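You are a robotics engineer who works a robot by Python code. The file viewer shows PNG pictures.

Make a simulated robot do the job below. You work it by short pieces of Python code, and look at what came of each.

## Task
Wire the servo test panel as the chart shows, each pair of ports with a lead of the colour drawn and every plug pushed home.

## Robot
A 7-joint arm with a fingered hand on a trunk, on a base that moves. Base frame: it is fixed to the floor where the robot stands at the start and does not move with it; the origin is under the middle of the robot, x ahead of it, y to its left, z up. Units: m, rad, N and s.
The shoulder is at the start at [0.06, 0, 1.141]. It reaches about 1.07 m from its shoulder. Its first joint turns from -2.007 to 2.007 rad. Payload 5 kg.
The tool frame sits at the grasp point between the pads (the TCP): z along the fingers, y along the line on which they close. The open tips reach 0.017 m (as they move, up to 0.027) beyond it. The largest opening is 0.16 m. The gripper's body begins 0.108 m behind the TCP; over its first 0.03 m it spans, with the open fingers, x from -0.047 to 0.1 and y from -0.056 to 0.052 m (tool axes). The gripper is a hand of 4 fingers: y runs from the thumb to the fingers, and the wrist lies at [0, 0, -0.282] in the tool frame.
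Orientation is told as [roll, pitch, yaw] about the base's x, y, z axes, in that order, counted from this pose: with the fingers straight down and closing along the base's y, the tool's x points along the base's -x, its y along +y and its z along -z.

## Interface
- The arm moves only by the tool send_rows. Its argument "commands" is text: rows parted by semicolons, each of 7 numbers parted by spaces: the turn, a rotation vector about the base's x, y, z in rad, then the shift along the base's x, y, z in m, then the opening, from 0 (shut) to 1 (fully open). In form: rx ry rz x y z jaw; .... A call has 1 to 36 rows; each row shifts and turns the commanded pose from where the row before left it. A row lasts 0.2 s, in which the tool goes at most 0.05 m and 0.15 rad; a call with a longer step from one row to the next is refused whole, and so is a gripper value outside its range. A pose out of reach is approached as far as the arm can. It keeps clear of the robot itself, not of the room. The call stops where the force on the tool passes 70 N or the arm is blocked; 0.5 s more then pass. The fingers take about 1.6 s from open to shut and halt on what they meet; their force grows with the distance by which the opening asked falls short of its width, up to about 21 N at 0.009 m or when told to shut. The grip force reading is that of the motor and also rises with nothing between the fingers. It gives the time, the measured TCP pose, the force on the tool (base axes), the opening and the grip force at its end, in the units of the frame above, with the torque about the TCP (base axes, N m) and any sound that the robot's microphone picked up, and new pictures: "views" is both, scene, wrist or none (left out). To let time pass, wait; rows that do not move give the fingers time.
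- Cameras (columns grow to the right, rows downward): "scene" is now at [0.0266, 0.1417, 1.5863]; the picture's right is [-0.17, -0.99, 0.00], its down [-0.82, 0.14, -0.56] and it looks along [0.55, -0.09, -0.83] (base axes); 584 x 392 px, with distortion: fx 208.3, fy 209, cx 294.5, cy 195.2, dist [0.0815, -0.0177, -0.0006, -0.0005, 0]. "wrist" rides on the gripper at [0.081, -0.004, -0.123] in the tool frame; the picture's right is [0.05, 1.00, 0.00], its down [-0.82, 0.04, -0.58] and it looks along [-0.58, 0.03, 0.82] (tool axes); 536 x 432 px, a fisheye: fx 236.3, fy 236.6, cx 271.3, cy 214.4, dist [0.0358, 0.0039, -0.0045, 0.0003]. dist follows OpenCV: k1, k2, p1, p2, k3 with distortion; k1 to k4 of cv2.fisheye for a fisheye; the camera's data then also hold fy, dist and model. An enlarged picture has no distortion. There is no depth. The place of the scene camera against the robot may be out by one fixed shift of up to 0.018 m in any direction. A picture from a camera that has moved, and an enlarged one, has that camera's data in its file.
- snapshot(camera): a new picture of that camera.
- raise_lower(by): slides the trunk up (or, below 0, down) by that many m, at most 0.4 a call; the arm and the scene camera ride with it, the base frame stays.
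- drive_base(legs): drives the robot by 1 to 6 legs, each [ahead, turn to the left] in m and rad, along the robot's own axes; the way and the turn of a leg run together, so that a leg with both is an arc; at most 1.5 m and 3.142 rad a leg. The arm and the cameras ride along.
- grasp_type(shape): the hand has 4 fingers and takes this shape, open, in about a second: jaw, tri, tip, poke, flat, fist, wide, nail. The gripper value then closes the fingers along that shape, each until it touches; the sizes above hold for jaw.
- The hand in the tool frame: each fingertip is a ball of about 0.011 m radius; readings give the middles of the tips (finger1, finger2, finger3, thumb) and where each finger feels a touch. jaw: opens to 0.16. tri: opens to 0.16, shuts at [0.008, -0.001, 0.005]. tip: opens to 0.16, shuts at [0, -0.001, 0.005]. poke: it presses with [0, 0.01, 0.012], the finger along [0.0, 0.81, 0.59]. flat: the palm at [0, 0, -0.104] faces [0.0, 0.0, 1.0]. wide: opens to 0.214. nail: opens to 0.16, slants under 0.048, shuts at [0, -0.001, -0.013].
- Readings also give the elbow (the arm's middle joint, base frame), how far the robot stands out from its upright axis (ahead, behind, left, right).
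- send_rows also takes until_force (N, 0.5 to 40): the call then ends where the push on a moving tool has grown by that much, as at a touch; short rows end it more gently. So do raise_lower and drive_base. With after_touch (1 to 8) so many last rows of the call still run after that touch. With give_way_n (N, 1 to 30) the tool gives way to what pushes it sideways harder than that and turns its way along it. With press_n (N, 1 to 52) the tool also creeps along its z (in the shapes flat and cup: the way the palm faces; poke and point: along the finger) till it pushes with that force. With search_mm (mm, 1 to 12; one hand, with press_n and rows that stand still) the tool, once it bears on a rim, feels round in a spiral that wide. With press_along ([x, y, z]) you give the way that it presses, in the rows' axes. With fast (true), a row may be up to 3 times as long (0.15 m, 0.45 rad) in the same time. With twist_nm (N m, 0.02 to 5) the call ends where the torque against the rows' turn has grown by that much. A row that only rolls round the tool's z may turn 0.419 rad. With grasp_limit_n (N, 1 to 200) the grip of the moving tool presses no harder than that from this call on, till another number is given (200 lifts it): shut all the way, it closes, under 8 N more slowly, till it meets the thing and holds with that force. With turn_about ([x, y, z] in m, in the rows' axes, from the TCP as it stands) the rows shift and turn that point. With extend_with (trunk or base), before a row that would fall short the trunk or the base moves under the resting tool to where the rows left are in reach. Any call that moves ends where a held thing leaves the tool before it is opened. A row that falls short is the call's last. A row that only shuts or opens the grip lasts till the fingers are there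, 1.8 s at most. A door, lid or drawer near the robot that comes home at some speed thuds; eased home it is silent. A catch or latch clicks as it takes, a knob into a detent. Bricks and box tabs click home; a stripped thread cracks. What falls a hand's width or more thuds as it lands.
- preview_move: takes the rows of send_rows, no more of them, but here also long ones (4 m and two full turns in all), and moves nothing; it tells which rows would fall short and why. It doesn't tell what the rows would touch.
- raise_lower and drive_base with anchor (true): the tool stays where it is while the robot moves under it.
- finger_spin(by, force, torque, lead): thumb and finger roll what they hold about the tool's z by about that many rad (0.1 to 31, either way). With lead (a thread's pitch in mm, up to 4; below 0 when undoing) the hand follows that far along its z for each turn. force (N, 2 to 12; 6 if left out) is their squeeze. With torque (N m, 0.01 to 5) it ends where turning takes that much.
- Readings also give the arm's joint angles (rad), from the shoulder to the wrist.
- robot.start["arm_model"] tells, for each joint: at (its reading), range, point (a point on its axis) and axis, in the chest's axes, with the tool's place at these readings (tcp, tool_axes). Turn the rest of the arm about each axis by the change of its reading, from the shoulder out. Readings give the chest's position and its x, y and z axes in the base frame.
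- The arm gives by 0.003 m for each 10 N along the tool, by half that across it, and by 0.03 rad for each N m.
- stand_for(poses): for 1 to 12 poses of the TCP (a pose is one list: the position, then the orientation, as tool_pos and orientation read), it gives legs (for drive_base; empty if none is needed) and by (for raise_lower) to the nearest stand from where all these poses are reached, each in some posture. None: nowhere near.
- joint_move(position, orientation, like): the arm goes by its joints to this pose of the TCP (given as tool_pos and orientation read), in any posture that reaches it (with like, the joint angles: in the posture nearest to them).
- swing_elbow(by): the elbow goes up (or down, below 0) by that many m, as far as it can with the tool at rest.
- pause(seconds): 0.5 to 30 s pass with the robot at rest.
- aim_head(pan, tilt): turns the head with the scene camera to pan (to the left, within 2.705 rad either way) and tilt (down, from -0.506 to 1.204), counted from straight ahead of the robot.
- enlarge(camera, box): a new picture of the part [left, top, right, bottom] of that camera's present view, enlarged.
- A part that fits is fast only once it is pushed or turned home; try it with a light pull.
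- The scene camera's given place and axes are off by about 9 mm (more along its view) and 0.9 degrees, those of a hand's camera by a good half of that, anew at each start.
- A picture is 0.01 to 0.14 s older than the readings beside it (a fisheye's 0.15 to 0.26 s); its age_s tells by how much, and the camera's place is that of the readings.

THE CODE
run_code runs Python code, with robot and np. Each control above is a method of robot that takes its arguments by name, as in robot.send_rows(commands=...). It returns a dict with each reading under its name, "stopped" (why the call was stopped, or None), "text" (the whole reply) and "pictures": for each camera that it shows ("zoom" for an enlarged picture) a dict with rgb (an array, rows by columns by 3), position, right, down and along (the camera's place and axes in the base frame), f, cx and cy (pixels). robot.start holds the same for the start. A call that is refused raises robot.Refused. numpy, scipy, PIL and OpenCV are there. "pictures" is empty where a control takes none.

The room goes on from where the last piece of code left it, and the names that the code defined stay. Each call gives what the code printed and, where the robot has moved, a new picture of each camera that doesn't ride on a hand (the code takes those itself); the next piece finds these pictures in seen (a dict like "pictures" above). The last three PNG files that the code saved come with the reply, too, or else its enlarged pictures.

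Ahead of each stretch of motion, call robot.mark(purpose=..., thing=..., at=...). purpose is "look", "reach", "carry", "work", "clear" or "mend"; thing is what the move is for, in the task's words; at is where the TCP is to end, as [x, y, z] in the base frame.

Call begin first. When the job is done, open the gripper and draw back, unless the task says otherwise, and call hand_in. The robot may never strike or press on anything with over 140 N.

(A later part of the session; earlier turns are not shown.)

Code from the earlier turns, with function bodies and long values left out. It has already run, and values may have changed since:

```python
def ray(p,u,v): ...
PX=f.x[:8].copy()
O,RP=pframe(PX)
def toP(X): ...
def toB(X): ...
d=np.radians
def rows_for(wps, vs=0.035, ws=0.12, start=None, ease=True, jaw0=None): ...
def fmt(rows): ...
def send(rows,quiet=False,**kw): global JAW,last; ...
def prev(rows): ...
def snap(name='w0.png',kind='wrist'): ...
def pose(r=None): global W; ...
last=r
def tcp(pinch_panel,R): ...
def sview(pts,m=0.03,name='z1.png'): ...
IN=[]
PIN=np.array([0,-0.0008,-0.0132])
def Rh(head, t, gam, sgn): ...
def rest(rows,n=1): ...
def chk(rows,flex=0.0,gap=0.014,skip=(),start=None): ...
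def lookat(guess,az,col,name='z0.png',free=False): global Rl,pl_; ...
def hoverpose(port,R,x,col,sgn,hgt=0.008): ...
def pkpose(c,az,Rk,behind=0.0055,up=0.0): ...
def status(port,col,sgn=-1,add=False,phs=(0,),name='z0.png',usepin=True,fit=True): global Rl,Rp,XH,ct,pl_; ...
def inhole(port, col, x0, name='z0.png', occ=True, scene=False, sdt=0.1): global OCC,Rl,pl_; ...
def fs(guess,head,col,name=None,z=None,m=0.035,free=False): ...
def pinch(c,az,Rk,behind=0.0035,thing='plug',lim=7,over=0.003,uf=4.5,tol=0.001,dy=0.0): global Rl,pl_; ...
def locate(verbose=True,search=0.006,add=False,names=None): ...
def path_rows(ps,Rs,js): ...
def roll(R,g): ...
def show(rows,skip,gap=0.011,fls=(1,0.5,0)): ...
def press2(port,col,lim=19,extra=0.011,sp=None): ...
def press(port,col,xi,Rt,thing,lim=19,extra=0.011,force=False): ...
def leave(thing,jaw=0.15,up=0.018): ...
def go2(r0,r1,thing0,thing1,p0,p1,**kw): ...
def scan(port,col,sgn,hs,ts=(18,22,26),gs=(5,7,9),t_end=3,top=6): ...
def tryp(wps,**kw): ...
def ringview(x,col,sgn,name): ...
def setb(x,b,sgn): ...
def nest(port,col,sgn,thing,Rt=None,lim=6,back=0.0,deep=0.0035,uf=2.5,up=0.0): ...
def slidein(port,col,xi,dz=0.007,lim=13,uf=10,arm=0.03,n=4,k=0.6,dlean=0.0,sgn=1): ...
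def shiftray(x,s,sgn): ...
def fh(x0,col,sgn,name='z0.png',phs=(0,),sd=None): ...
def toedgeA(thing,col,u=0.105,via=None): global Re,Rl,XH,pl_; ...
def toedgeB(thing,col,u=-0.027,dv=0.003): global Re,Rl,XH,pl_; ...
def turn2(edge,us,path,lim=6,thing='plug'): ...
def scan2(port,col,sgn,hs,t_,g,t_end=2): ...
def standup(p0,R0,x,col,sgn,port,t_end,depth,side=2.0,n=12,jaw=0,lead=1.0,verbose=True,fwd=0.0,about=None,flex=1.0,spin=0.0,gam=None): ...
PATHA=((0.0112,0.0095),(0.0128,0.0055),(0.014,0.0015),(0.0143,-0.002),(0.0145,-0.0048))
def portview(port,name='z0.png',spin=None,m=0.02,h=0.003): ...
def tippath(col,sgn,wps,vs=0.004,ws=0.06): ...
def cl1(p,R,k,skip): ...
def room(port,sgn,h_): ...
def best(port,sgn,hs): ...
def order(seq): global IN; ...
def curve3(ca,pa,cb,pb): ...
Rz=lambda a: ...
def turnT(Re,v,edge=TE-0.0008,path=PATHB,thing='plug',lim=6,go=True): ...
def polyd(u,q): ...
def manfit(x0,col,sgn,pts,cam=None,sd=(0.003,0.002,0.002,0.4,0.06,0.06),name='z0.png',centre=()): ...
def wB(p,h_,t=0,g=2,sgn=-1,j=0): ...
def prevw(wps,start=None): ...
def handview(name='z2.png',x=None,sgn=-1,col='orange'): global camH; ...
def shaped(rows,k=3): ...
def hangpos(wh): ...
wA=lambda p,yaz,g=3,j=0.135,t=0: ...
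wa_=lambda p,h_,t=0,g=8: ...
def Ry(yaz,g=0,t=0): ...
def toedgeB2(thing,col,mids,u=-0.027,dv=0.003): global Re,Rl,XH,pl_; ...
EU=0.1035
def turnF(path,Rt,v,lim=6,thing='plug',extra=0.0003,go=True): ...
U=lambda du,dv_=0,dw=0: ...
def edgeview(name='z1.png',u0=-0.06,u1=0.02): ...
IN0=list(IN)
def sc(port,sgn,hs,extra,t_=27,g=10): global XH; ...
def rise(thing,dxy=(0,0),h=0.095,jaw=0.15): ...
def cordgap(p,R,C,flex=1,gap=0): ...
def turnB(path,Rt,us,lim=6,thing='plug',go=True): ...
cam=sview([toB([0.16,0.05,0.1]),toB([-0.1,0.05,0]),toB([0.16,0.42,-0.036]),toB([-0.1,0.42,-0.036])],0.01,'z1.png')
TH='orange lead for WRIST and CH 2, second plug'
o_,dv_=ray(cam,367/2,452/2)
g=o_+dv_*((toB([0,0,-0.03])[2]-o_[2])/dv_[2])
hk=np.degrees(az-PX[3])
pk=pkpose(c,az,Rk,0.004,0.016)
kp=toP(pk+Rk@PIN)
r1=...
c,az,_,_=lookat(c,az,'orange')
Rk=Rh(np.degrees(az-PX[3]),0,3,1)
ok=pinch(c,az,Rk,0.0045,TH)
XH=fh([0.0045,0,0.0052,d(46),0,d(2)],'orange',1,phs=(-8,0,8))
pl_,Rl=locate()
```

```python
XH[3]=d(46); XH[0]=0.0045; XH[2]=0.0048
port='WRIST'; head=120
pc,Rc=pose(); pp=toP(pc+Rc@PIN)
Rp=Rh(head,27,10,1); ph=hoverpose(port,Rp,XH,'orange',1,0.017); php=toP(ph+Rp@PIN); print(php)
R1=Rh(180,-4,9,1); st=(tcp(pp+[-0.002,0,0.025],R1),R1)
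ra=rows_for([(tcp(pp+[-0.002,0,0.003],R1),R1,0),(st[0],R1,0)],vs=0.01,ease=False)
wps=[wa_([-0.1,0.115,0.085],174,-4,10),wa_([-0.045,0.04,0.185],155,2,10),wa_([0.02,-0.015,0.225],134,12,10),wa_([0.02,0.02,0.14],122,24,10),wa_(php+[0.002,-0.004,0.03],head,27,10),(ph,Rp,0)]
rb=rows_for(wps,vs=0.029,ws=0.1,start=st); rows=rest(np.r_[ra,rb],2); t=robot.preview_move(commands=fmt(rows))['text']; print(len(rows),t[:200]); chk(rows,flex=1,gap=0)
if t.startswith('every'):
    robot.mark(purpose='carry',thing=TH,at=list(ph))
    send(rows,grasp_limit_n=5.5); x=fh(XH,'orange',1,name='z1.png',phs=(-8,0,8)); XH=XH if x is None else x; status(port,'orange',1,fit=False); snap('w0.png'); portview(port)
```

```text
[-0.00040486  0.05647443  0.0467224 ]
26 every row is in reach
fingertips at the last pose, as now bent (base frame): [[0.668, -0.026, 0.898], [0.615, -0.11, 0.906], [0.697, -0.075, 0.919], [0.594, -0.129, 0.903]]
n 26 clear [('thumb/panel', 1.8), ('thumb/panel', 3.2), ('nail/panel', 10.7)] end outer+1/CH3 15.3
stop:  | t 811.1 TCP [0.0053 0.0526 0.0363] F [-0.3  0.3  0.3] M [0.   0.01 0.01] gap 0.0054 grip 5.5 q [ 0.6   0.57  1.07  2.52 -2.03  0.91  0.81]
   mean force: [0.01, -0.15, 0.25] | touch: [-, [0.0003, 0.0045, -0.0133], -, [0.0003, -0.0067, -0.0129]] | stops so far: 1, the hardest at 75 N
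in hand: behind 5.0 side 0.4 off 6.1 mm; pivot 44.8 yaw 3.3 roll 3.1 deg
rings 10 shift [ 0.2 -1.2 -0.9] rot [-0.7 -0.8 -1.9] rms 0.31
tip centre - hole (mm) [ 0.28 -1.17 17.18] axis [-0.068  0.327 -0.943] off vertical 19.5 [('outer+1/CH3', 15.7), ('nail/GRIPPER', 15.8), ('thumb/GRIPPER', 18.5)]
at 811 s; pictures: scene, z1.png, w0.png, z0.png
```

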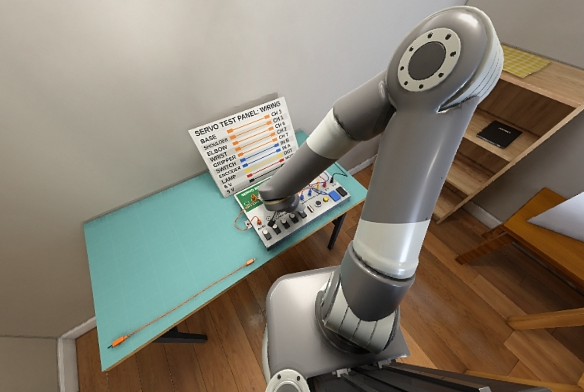

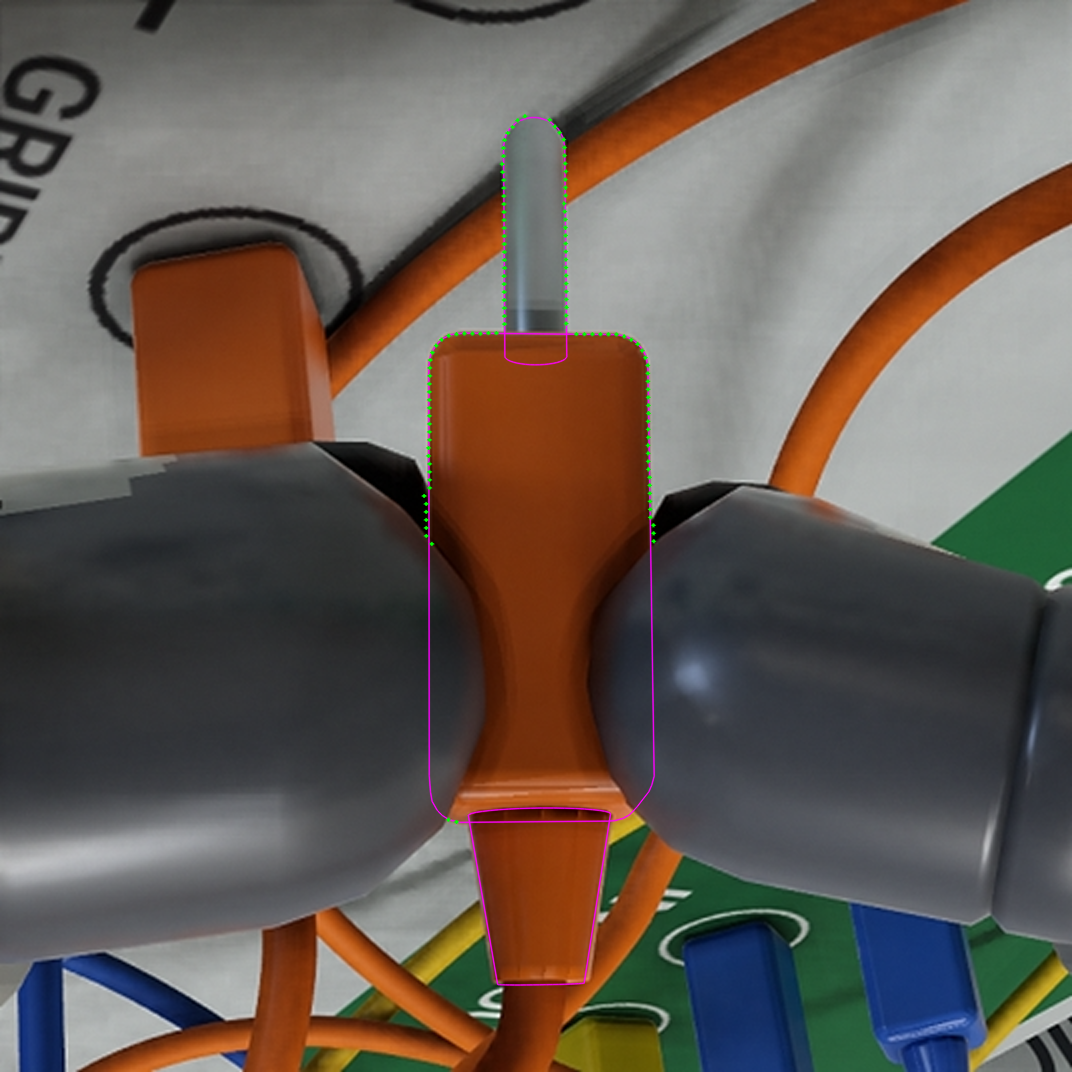

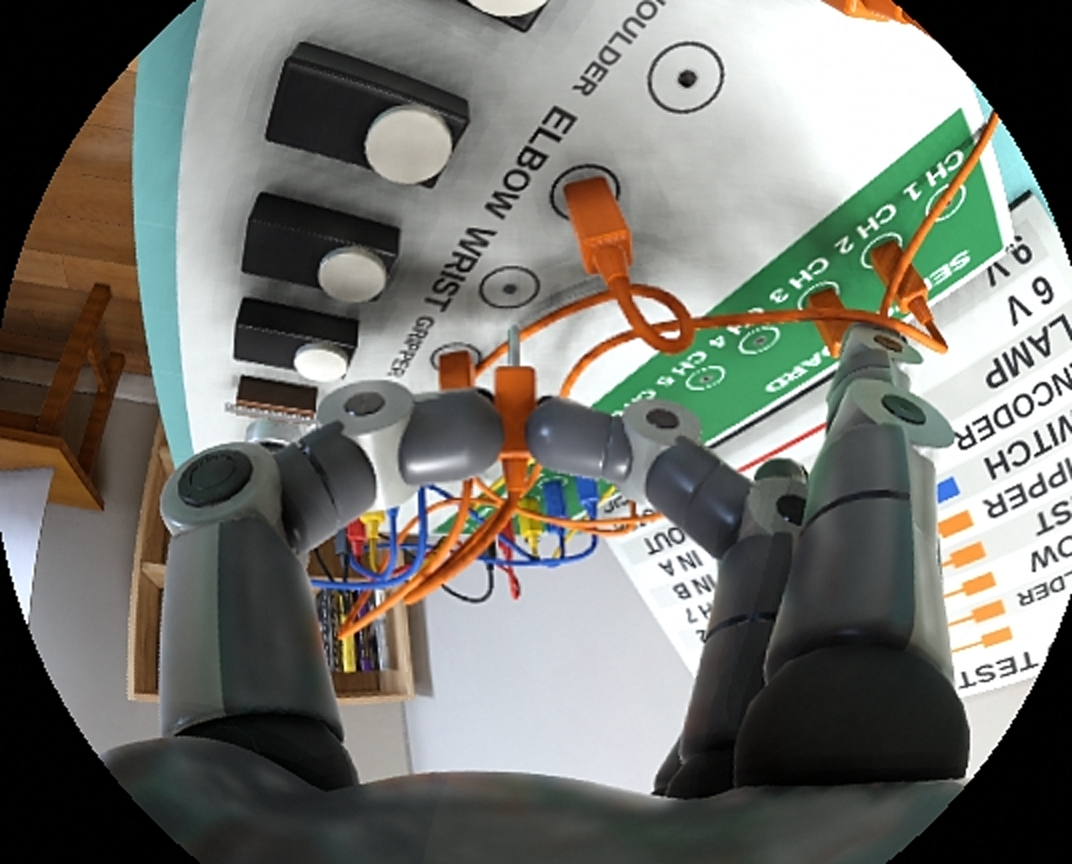

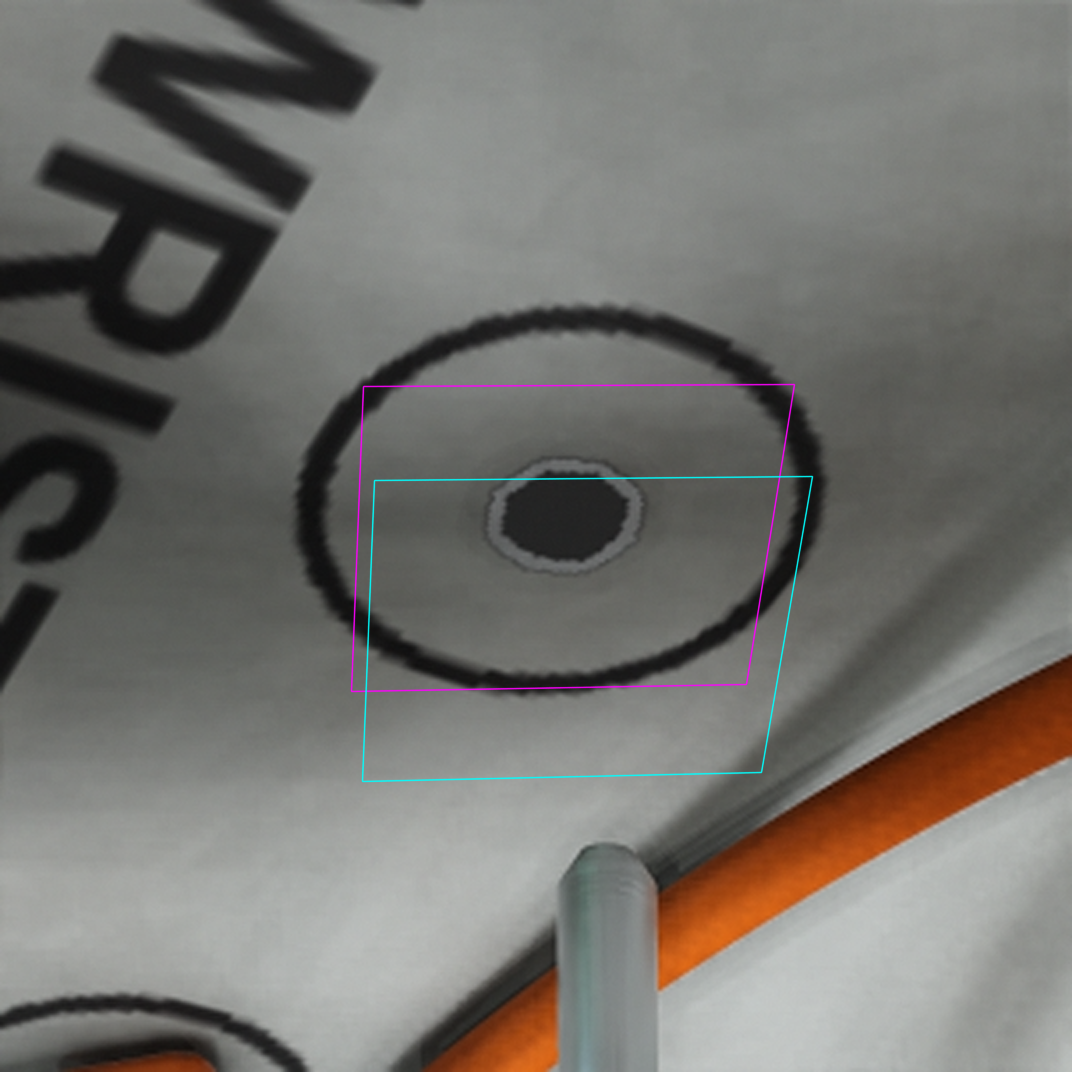

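```python
t=robot.preview_move(commands=fmt(np.array([[0,0,0,0,0,-0.01,0],[0,0,0,0,0,-0.011,0]])))['text']; print(t[:30])
if 'every row' in t:
    nest(port,'orange',1,TH,lim=5,uf=2.8); snap('w0.png')
```

```text
every row is in reach
fingerti
stop: stopped in row 7: the force on the tool changed by as much as was aske | t 813.1 TCP [0.0049 0.0542 0.0191] F [-0.8  0.8  0.4] M [0.01 0.02 0.01] gap 0.0049 grip 4.7 q [ 0.55  0.63  1.02  2.52 -2.12  0.94  0.85]
   touch: [-, [-0.0009, 0.0035, -0.0096], -, [0.0008, -0.008, -0.0086]] | stops so far: 1, the hardest at 75 N
rings 10 shift [-1.   0.3 -0.8] rot [ 0.7  0.7 -1.8] rms 0.29
tip centre - hole (mm) [-0.23  0.41 -0.74] axis [-0.069  0.327 -0.943] off vertical 19.5 [('thumb/parts', 5.2), ('outer+1/panel', 6.8), ('nail/GRIPPER', 12.7)]
at 813 s; pictures: scene, z0.png, w0.png
```

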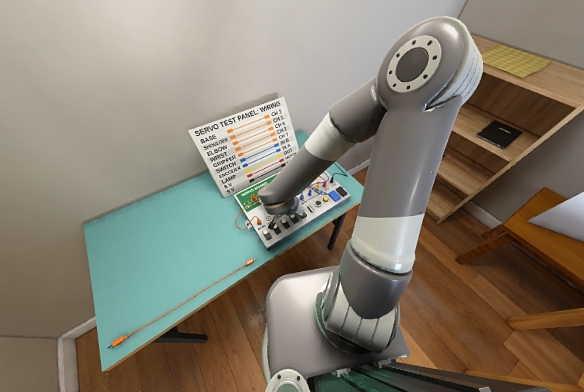

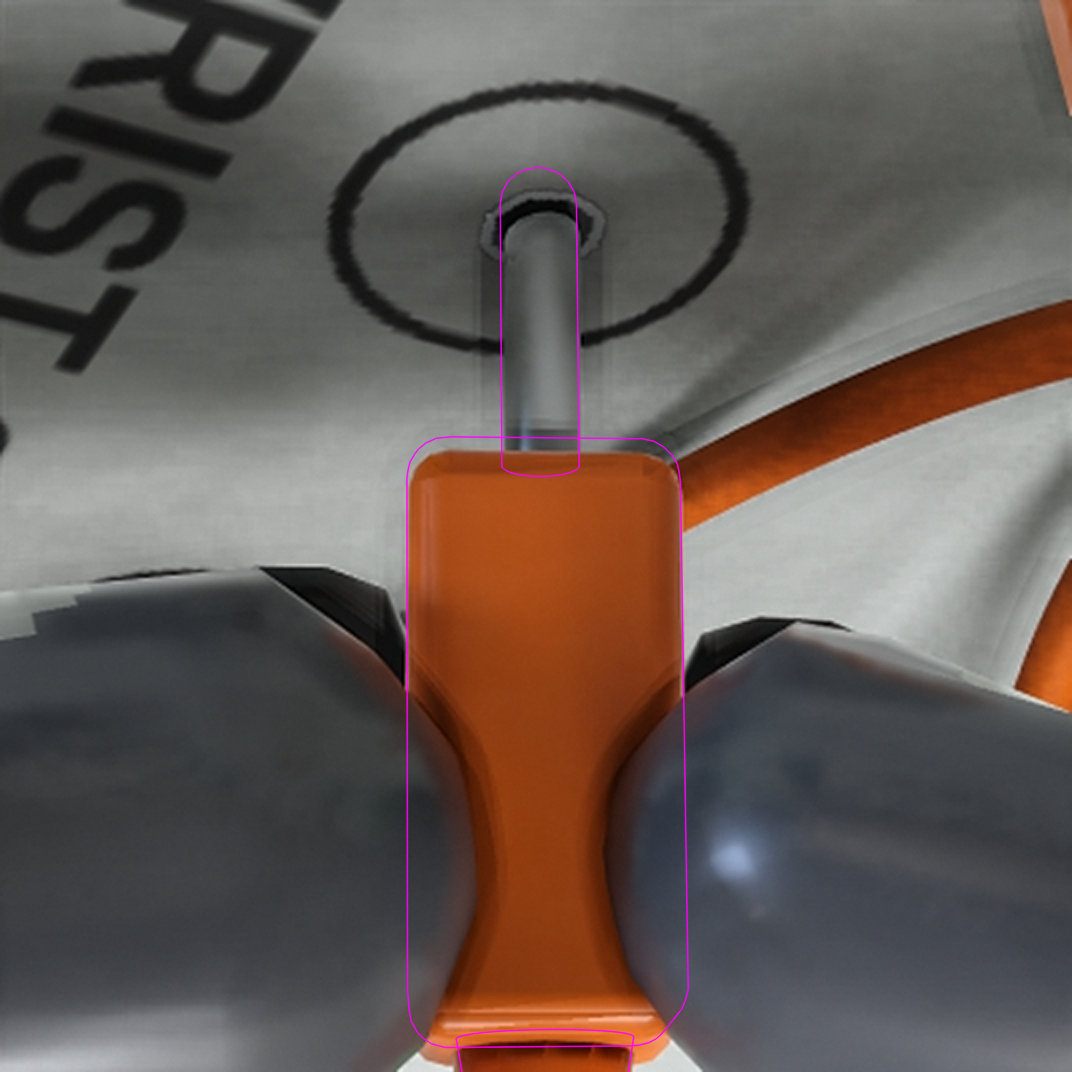

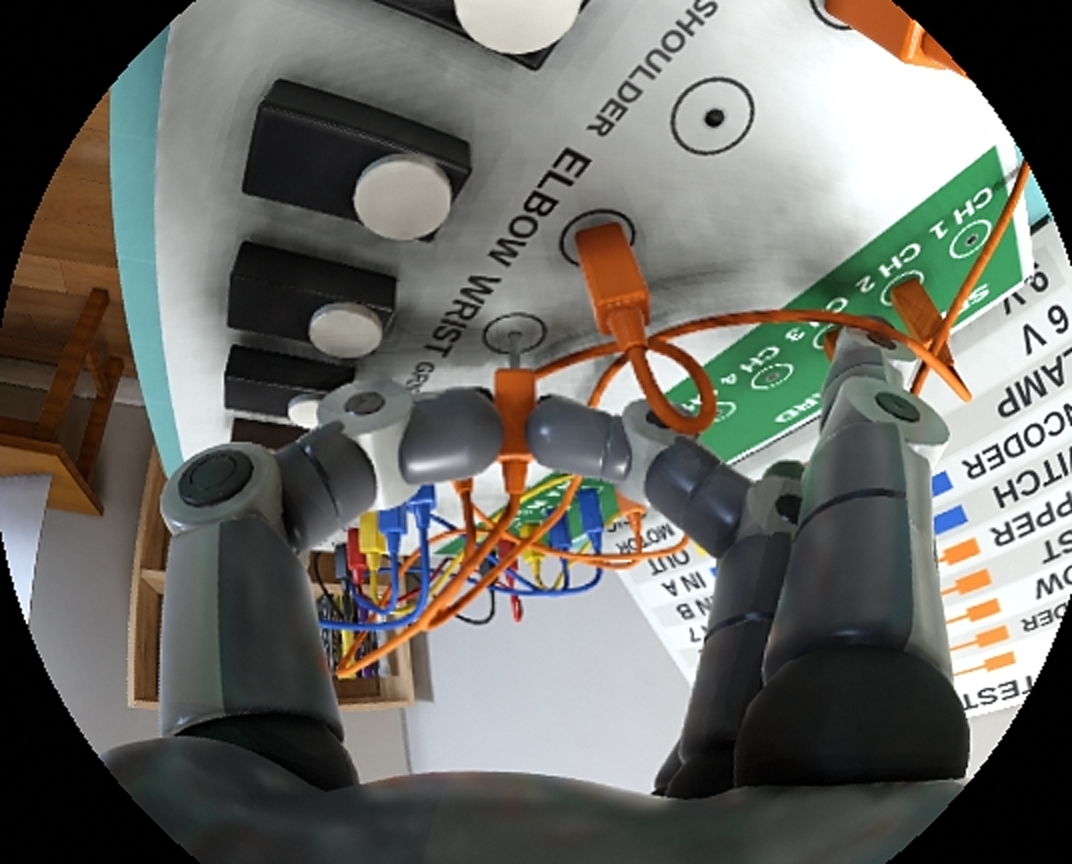

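```python
import inspect
XH[0]-=0.0007
status(port,'orange',1,fit=False)
rows,x1=standup(pl_,Rl,XH,'orange',1,port,2,0.002,gam=5.5)
prev(rows)
snap('w0.png')
```

```text
rings 10 shift [-1.   0.3 -0.8] rot [ 0.7  0.7 -1.8] rms 0.28
tip centre - hole (mm) [-0.18  0.18 -0.08] axis [-0.069  0.327 -0.943] off vertical 19.5 [('thumb/parts', 5.2), ('outer+1/panel', 6.8), ('nail/GRIPPER', 12.7)]
pivot by 43 side 1.0 [('thumb/parts', 5.2), ('thumb/parts', 3.5), ('thumb/parts', 3.7), ('thumb/parts', 5.1), ('thumb/parts', 6.3)] roll 5.5 | 5.5 lower: [('thumb/parts', 0.8), ('outer+1/panel', 2.2), ('outer-1/panel', 4.2)] open [('thumb/parts', 0.2)] [('thumb/parts', 0.2)]
every row is in reach
fingertips at the last pose, as now bent (base frame): [[0.658, -0.012, 0.883], [0.609, -0.101, 0.886], [0.695, -0.06, 0.881], [0.589, -0.12, 0.885]]
at 813 s; pictures: scene, w0.png
```

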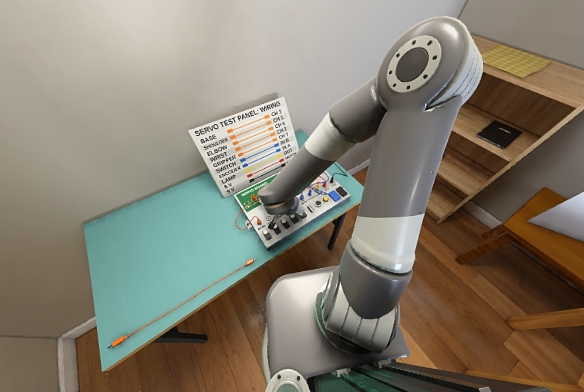

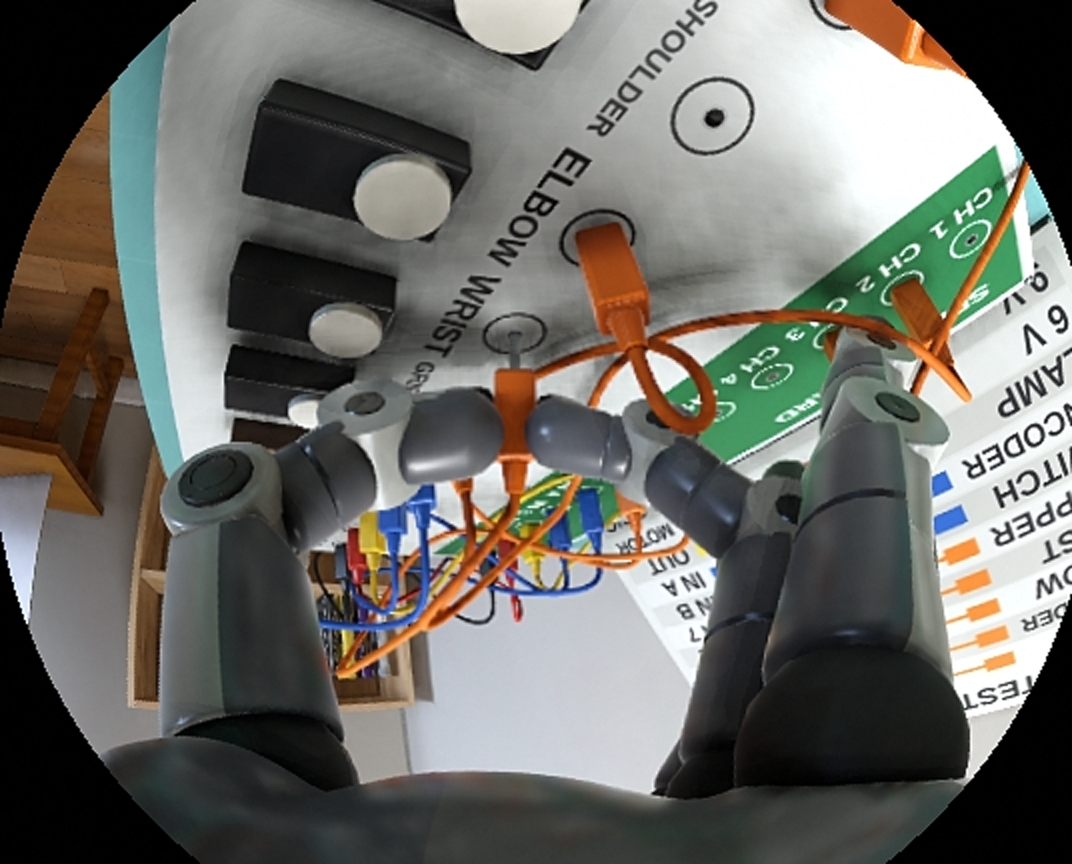

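```python
robot.mark(purpose='work',thing=TH,at=list(standup.end[0]))
send(rest(rows,1),grasp_limit_n=5,until_force=7)
xi=inhole(port,'orange',[0.0113,PX[3]+d(head),0,0],sdt=0.02)
snap('w0.png')
```

```text
stop:  | t 815.9 TCP [-0.0021  0.0678  0.0161] F [-0.6 -1.2  1.9] M [ 0.    0.   -0.03] gap 0.0048 grip 4.8 q [ 0.79  0.77  1.16  2.31 -1.37  0.84  0.04]
   touch: [-, [-0.0001, 0.0035, -0.0087], -, [-0.0003, -0.0082, -0.0084]] | stops so far: 1, the hardest at 75 N
WRIST gap 11.88 mm spin 119 tilt u -2.3 v 1.6 deg n 79 score 63 pinch [-3.4  5.7 29.6]
at 816 s; pictures: scene, z0.png, w0.png
```

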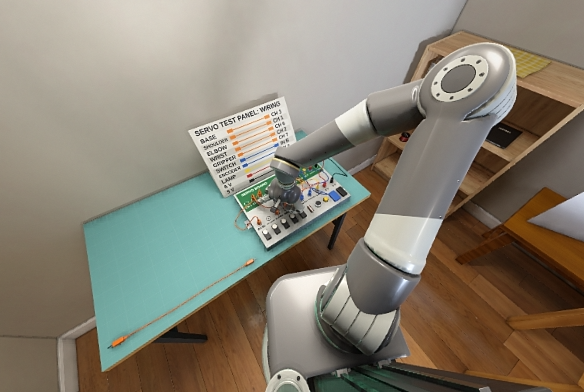

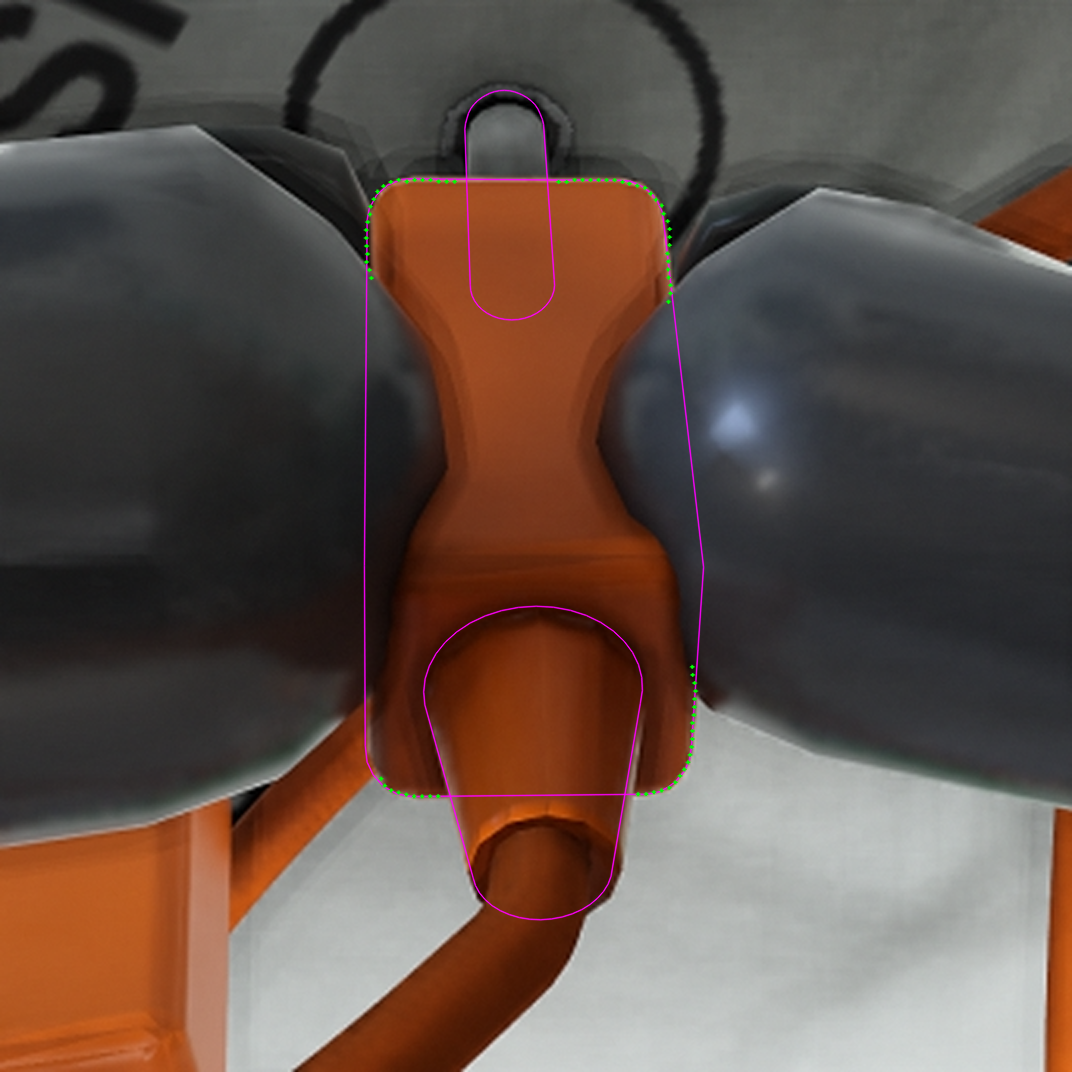

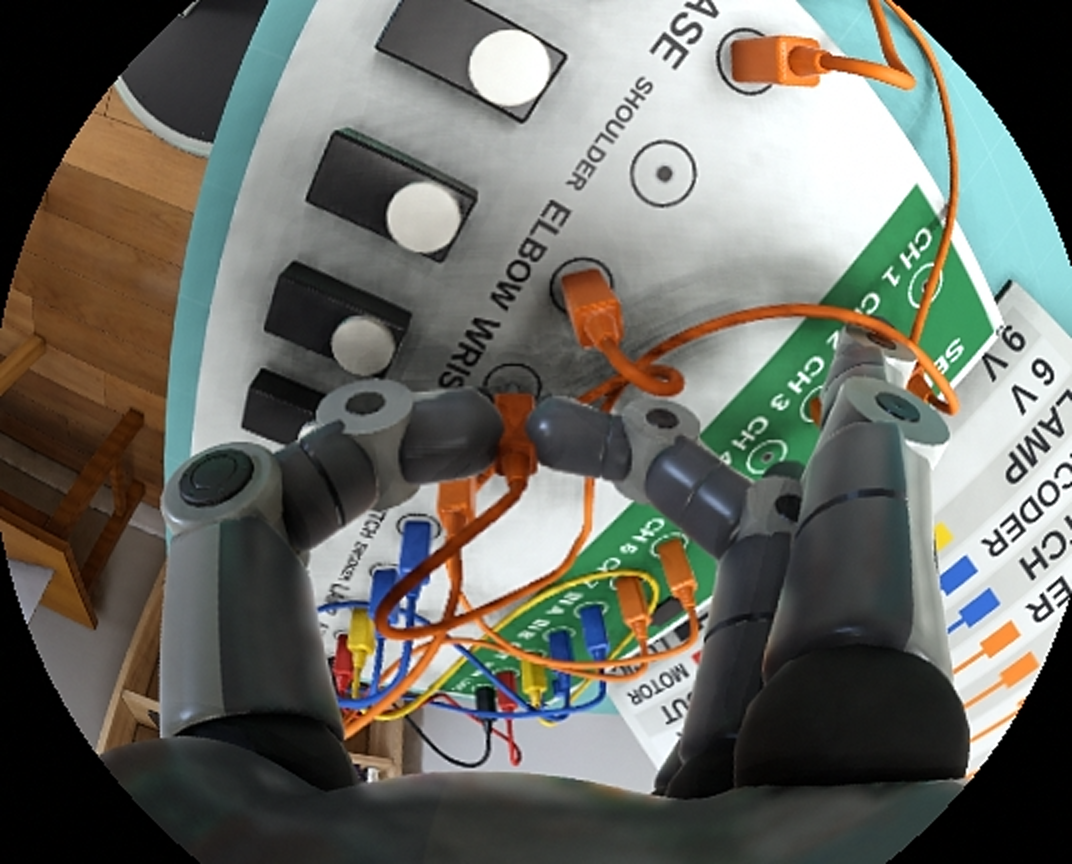

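```python
rows=slidein(port,'orange',xi,dz=0.0052,sgn=1,k=0.5,dlean=1)
prev(rows)
send(rows,grasp_limit_n=13,until_force=10)
xi=inhole(port,'orange',[0.0075,xi[1],0,0],sdt=0.02)
snap('w0.png')
```

```text
n 5 clear [('thumb/parts', 2.4), ('thumb/parts', 3.7), ('thumb/parts', 5.0)] end thumb/parts 2.4
lean 3.1 -> 2.1
every row is in reach
fingertips at the last pose, as now bent (base frame): [[0.658, -0.012, 0.878], [0.61, -0.101, 0.88], [0.695, -0.06, 0.875], [0.59, -0.12, 0.879]]
stop:  | t 817.2 TCP [-0.001   0.0678  0.0106] F [-0.6 -0.8  3.8] M [-0.03  0.01 -0.01] gap 0.0039 grip 12.4 q [ 0.79  0.79  1.14  2.3  -1.37  0.84  0.02]
   touch: [-, [-0.002, 0.0037, -0.0047], -, [-0.0018, -0.0083, -0.0051]] | stops so far: 1, the hardest at 75 N
WRIST gap 5.67 mm spin 118 tilt u -1.2 v 0.1 deg n 88 score 72 pinch [-3.2  5.5 24.3]
at 817 s; pictures: scene, z0.png, w0.png
```

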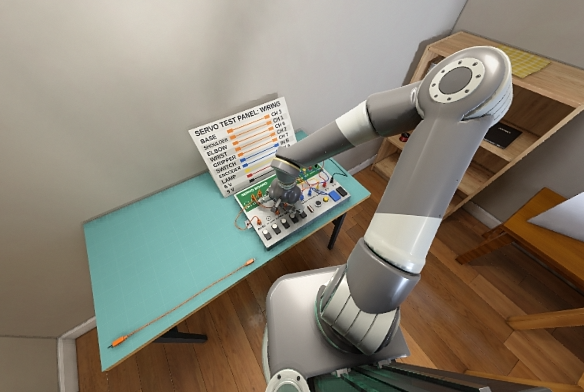

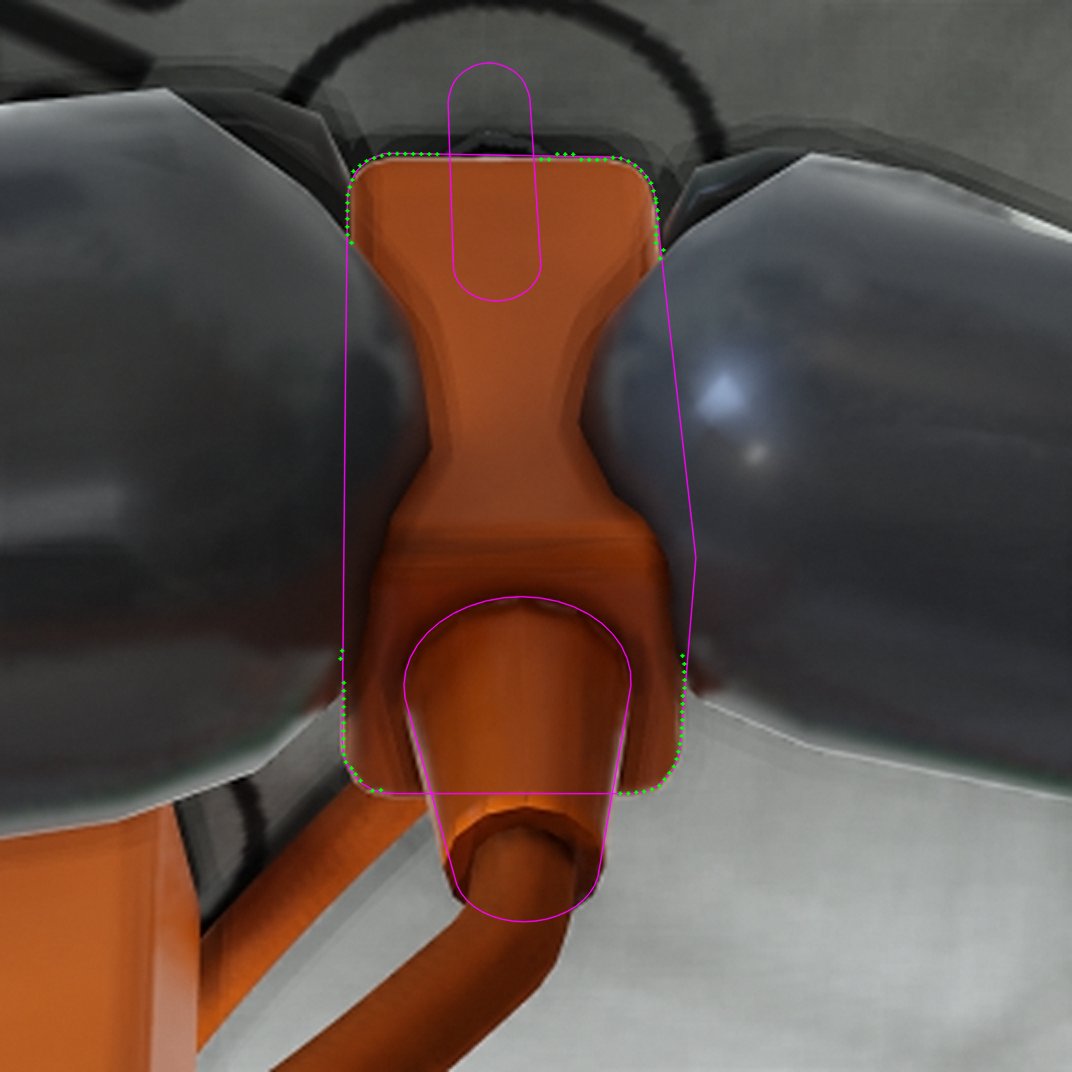

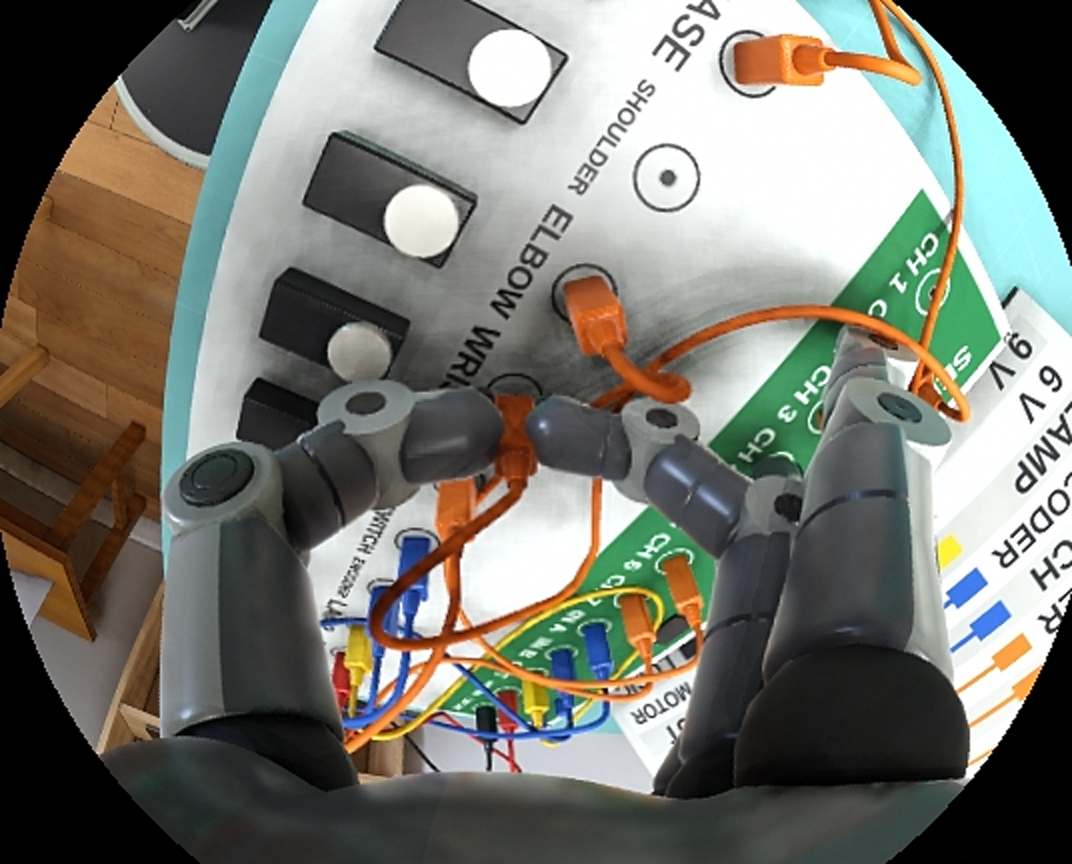

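```python
r=press(port,'orange',xi,Rh(head,0,3,1),TH)
snap('w0.png')
```

```text
n 5 clear [('thumb/parts', 1.9), ('outer+1/CH2', 5.6), ('outer-1/CH3', 8.0)] end outer+1/CH2 9.2
stop:  | t 819.1 TCP [0.0014 0.0607 0.0259] F [-0.5 -0.3 -0.4] M [-0.04  0.01  0.04] gap 0.0214 grip 0.0 q [ 0.8   0.79  1.17  2.25 -1.29  0.93 -0.12]
   mean force: [-0.46, -0.02, -0.5] | stops so far: 1, the hardest at 75 N
WRIST gap 6.38 mm spin 120 tilt u -0.4 v 0.4 deg n 157 score 132 pinch [-0.3 -0.6 38.2]
stop: stopped in row 10: the force on the tool changed by as much as was ask | t 822.3 TCP [0.0037 0.0622 0.0189] F [-1.2  1.3  4.3] M [-0.02  0.06 -0.04] gap 0.0035 grip 20.8 q [ 0.78  0.79  1.15  2.24 -1.3   0.92 -0.11]
   touch: [-, [0.001, 0.0032, -0.0044], -, [0.0009, -0.0079, -0.0029]] | heard: snap | stops so far: 1, the hardest at 75 N
WRIST gap 0.46 mm spin 119 tilt u -0.2 v 0.8 deg n 131 score 105 pinch [ 1.1 -0.2 31.8]
['6V', 'MOTOR', '9V', 'LOGIC', 'OUT', 'LAMP', 'INB', 'SWITCH', 'INA', 'ENCODER', 'CH7', 'GRIPPER', 'CH6', 'ELBOW', 'CH3', 'BASE', 'CH2', 'WRIST']
at 822 s; pictures: scene, z1.png, z0.png, w0.png
```

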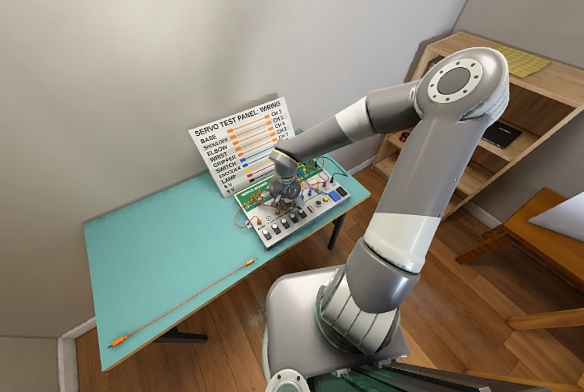

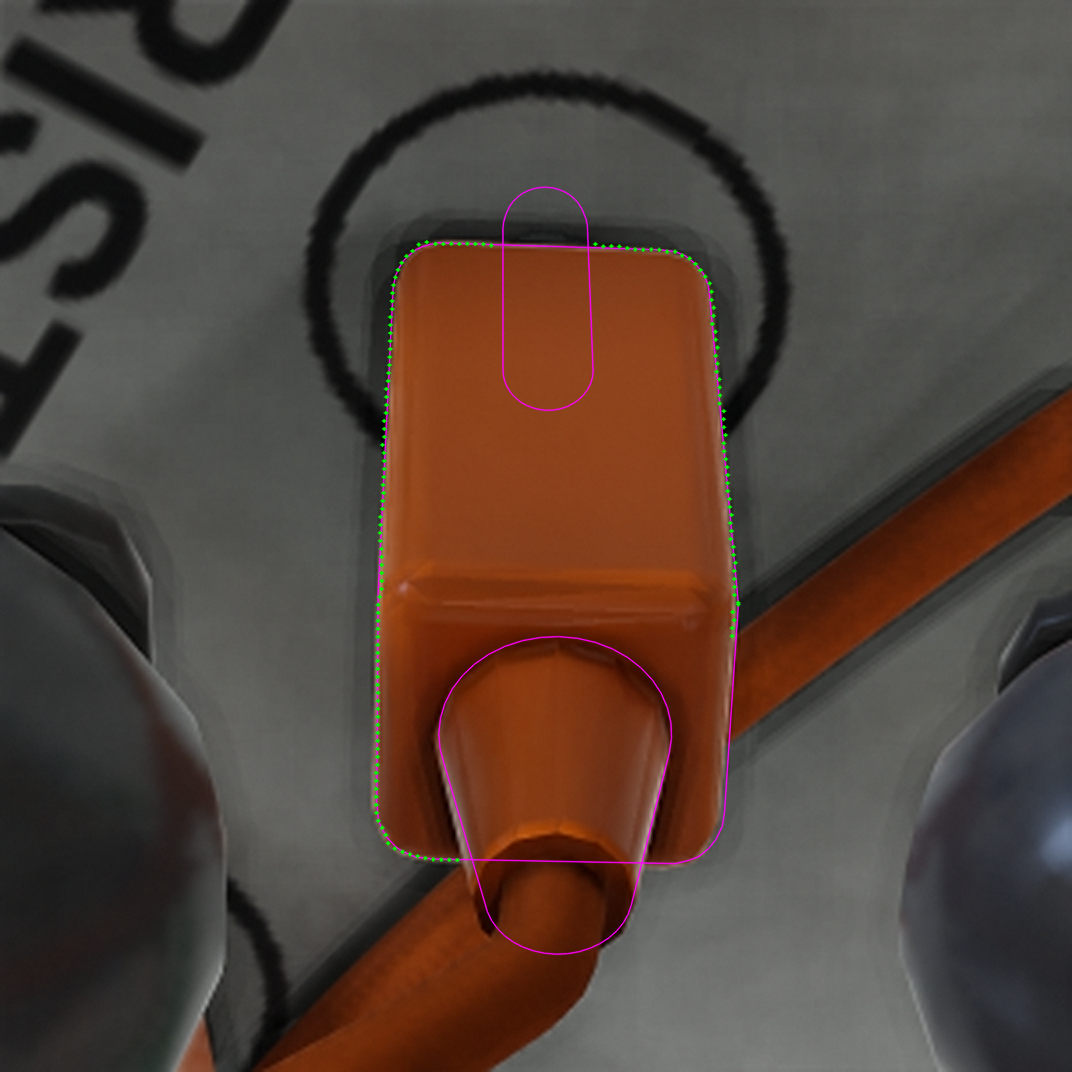

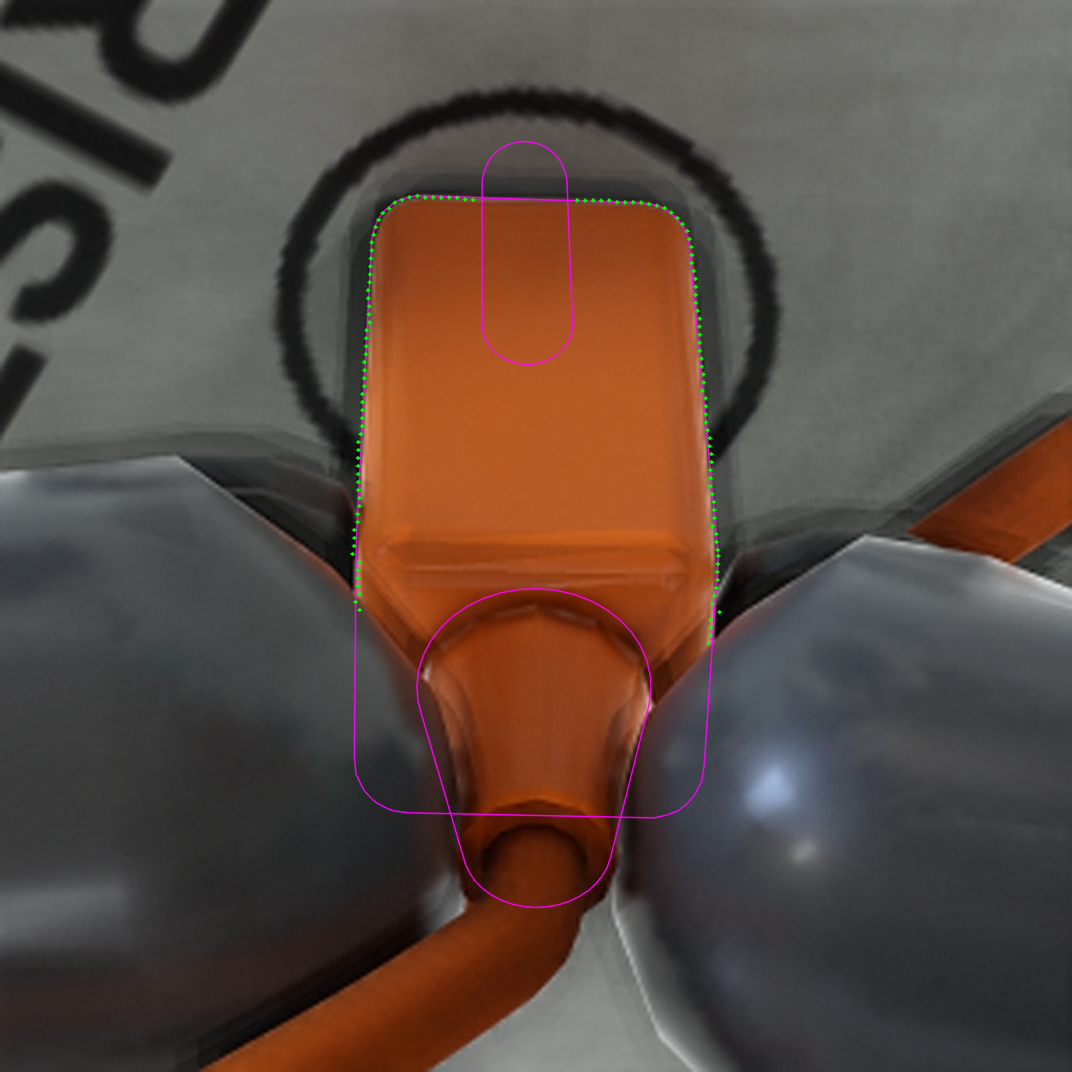

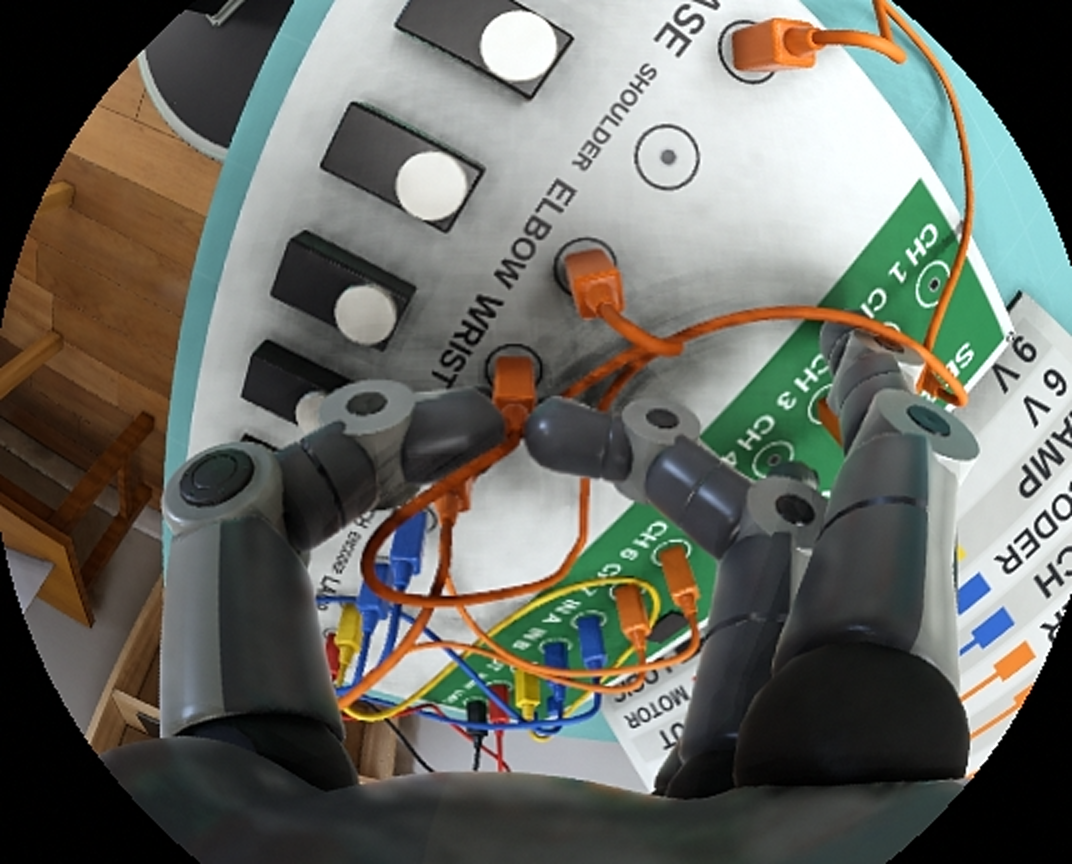

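```python
def rise(thing,dxy=(0,0),h=0.095,jaw=0.15,uf=None):
    r0,p0,Rc=leave('',jaw); sh=RP@np.array([dxy[0],dxy[1],0]); up=h-0.0215
    rows=np.r_[r0,[np.r_[0,0,0,sh*f+[0,0,up*f],jaw] for f in (0.22,0.3,0.3,0.18)]]
    robot.mark(purpose='clear',thing=thing,at=list(pose()[0]+rows[:,3:6].sum(0)))
    r=send(rows,grasp_limit_n=200,**({} if uf is None else dict(until_force=uf))); print(r['fingertips']); snap('w0.png'); return r
r=rise(TH,(0,0),0.1,uf=9)
```

```text
stop: stopped in row 6: the force on the tool changed by as much as was aske | t 825.3 TCP [0.0015 0.0607 0.0608] F [ 0.6 -4.1 -7.4] M [-0.46  0.72 -0.41] gap 0.0242 grip 0.0 q [ 0.83  0.72  1.24  2.22 -1.2   1.02 -0.2 ]
   stops so far: 1, the hardest at 75 N
[[0.0299, 0.1256, -0.0158], [-0.0004, 0.0235, -0.0126], [-0.0306, 0.1235, -0.015], [-0.0002, -0.0252, -0.0142]]
at 825 s; pictures: scene, w0.png
```

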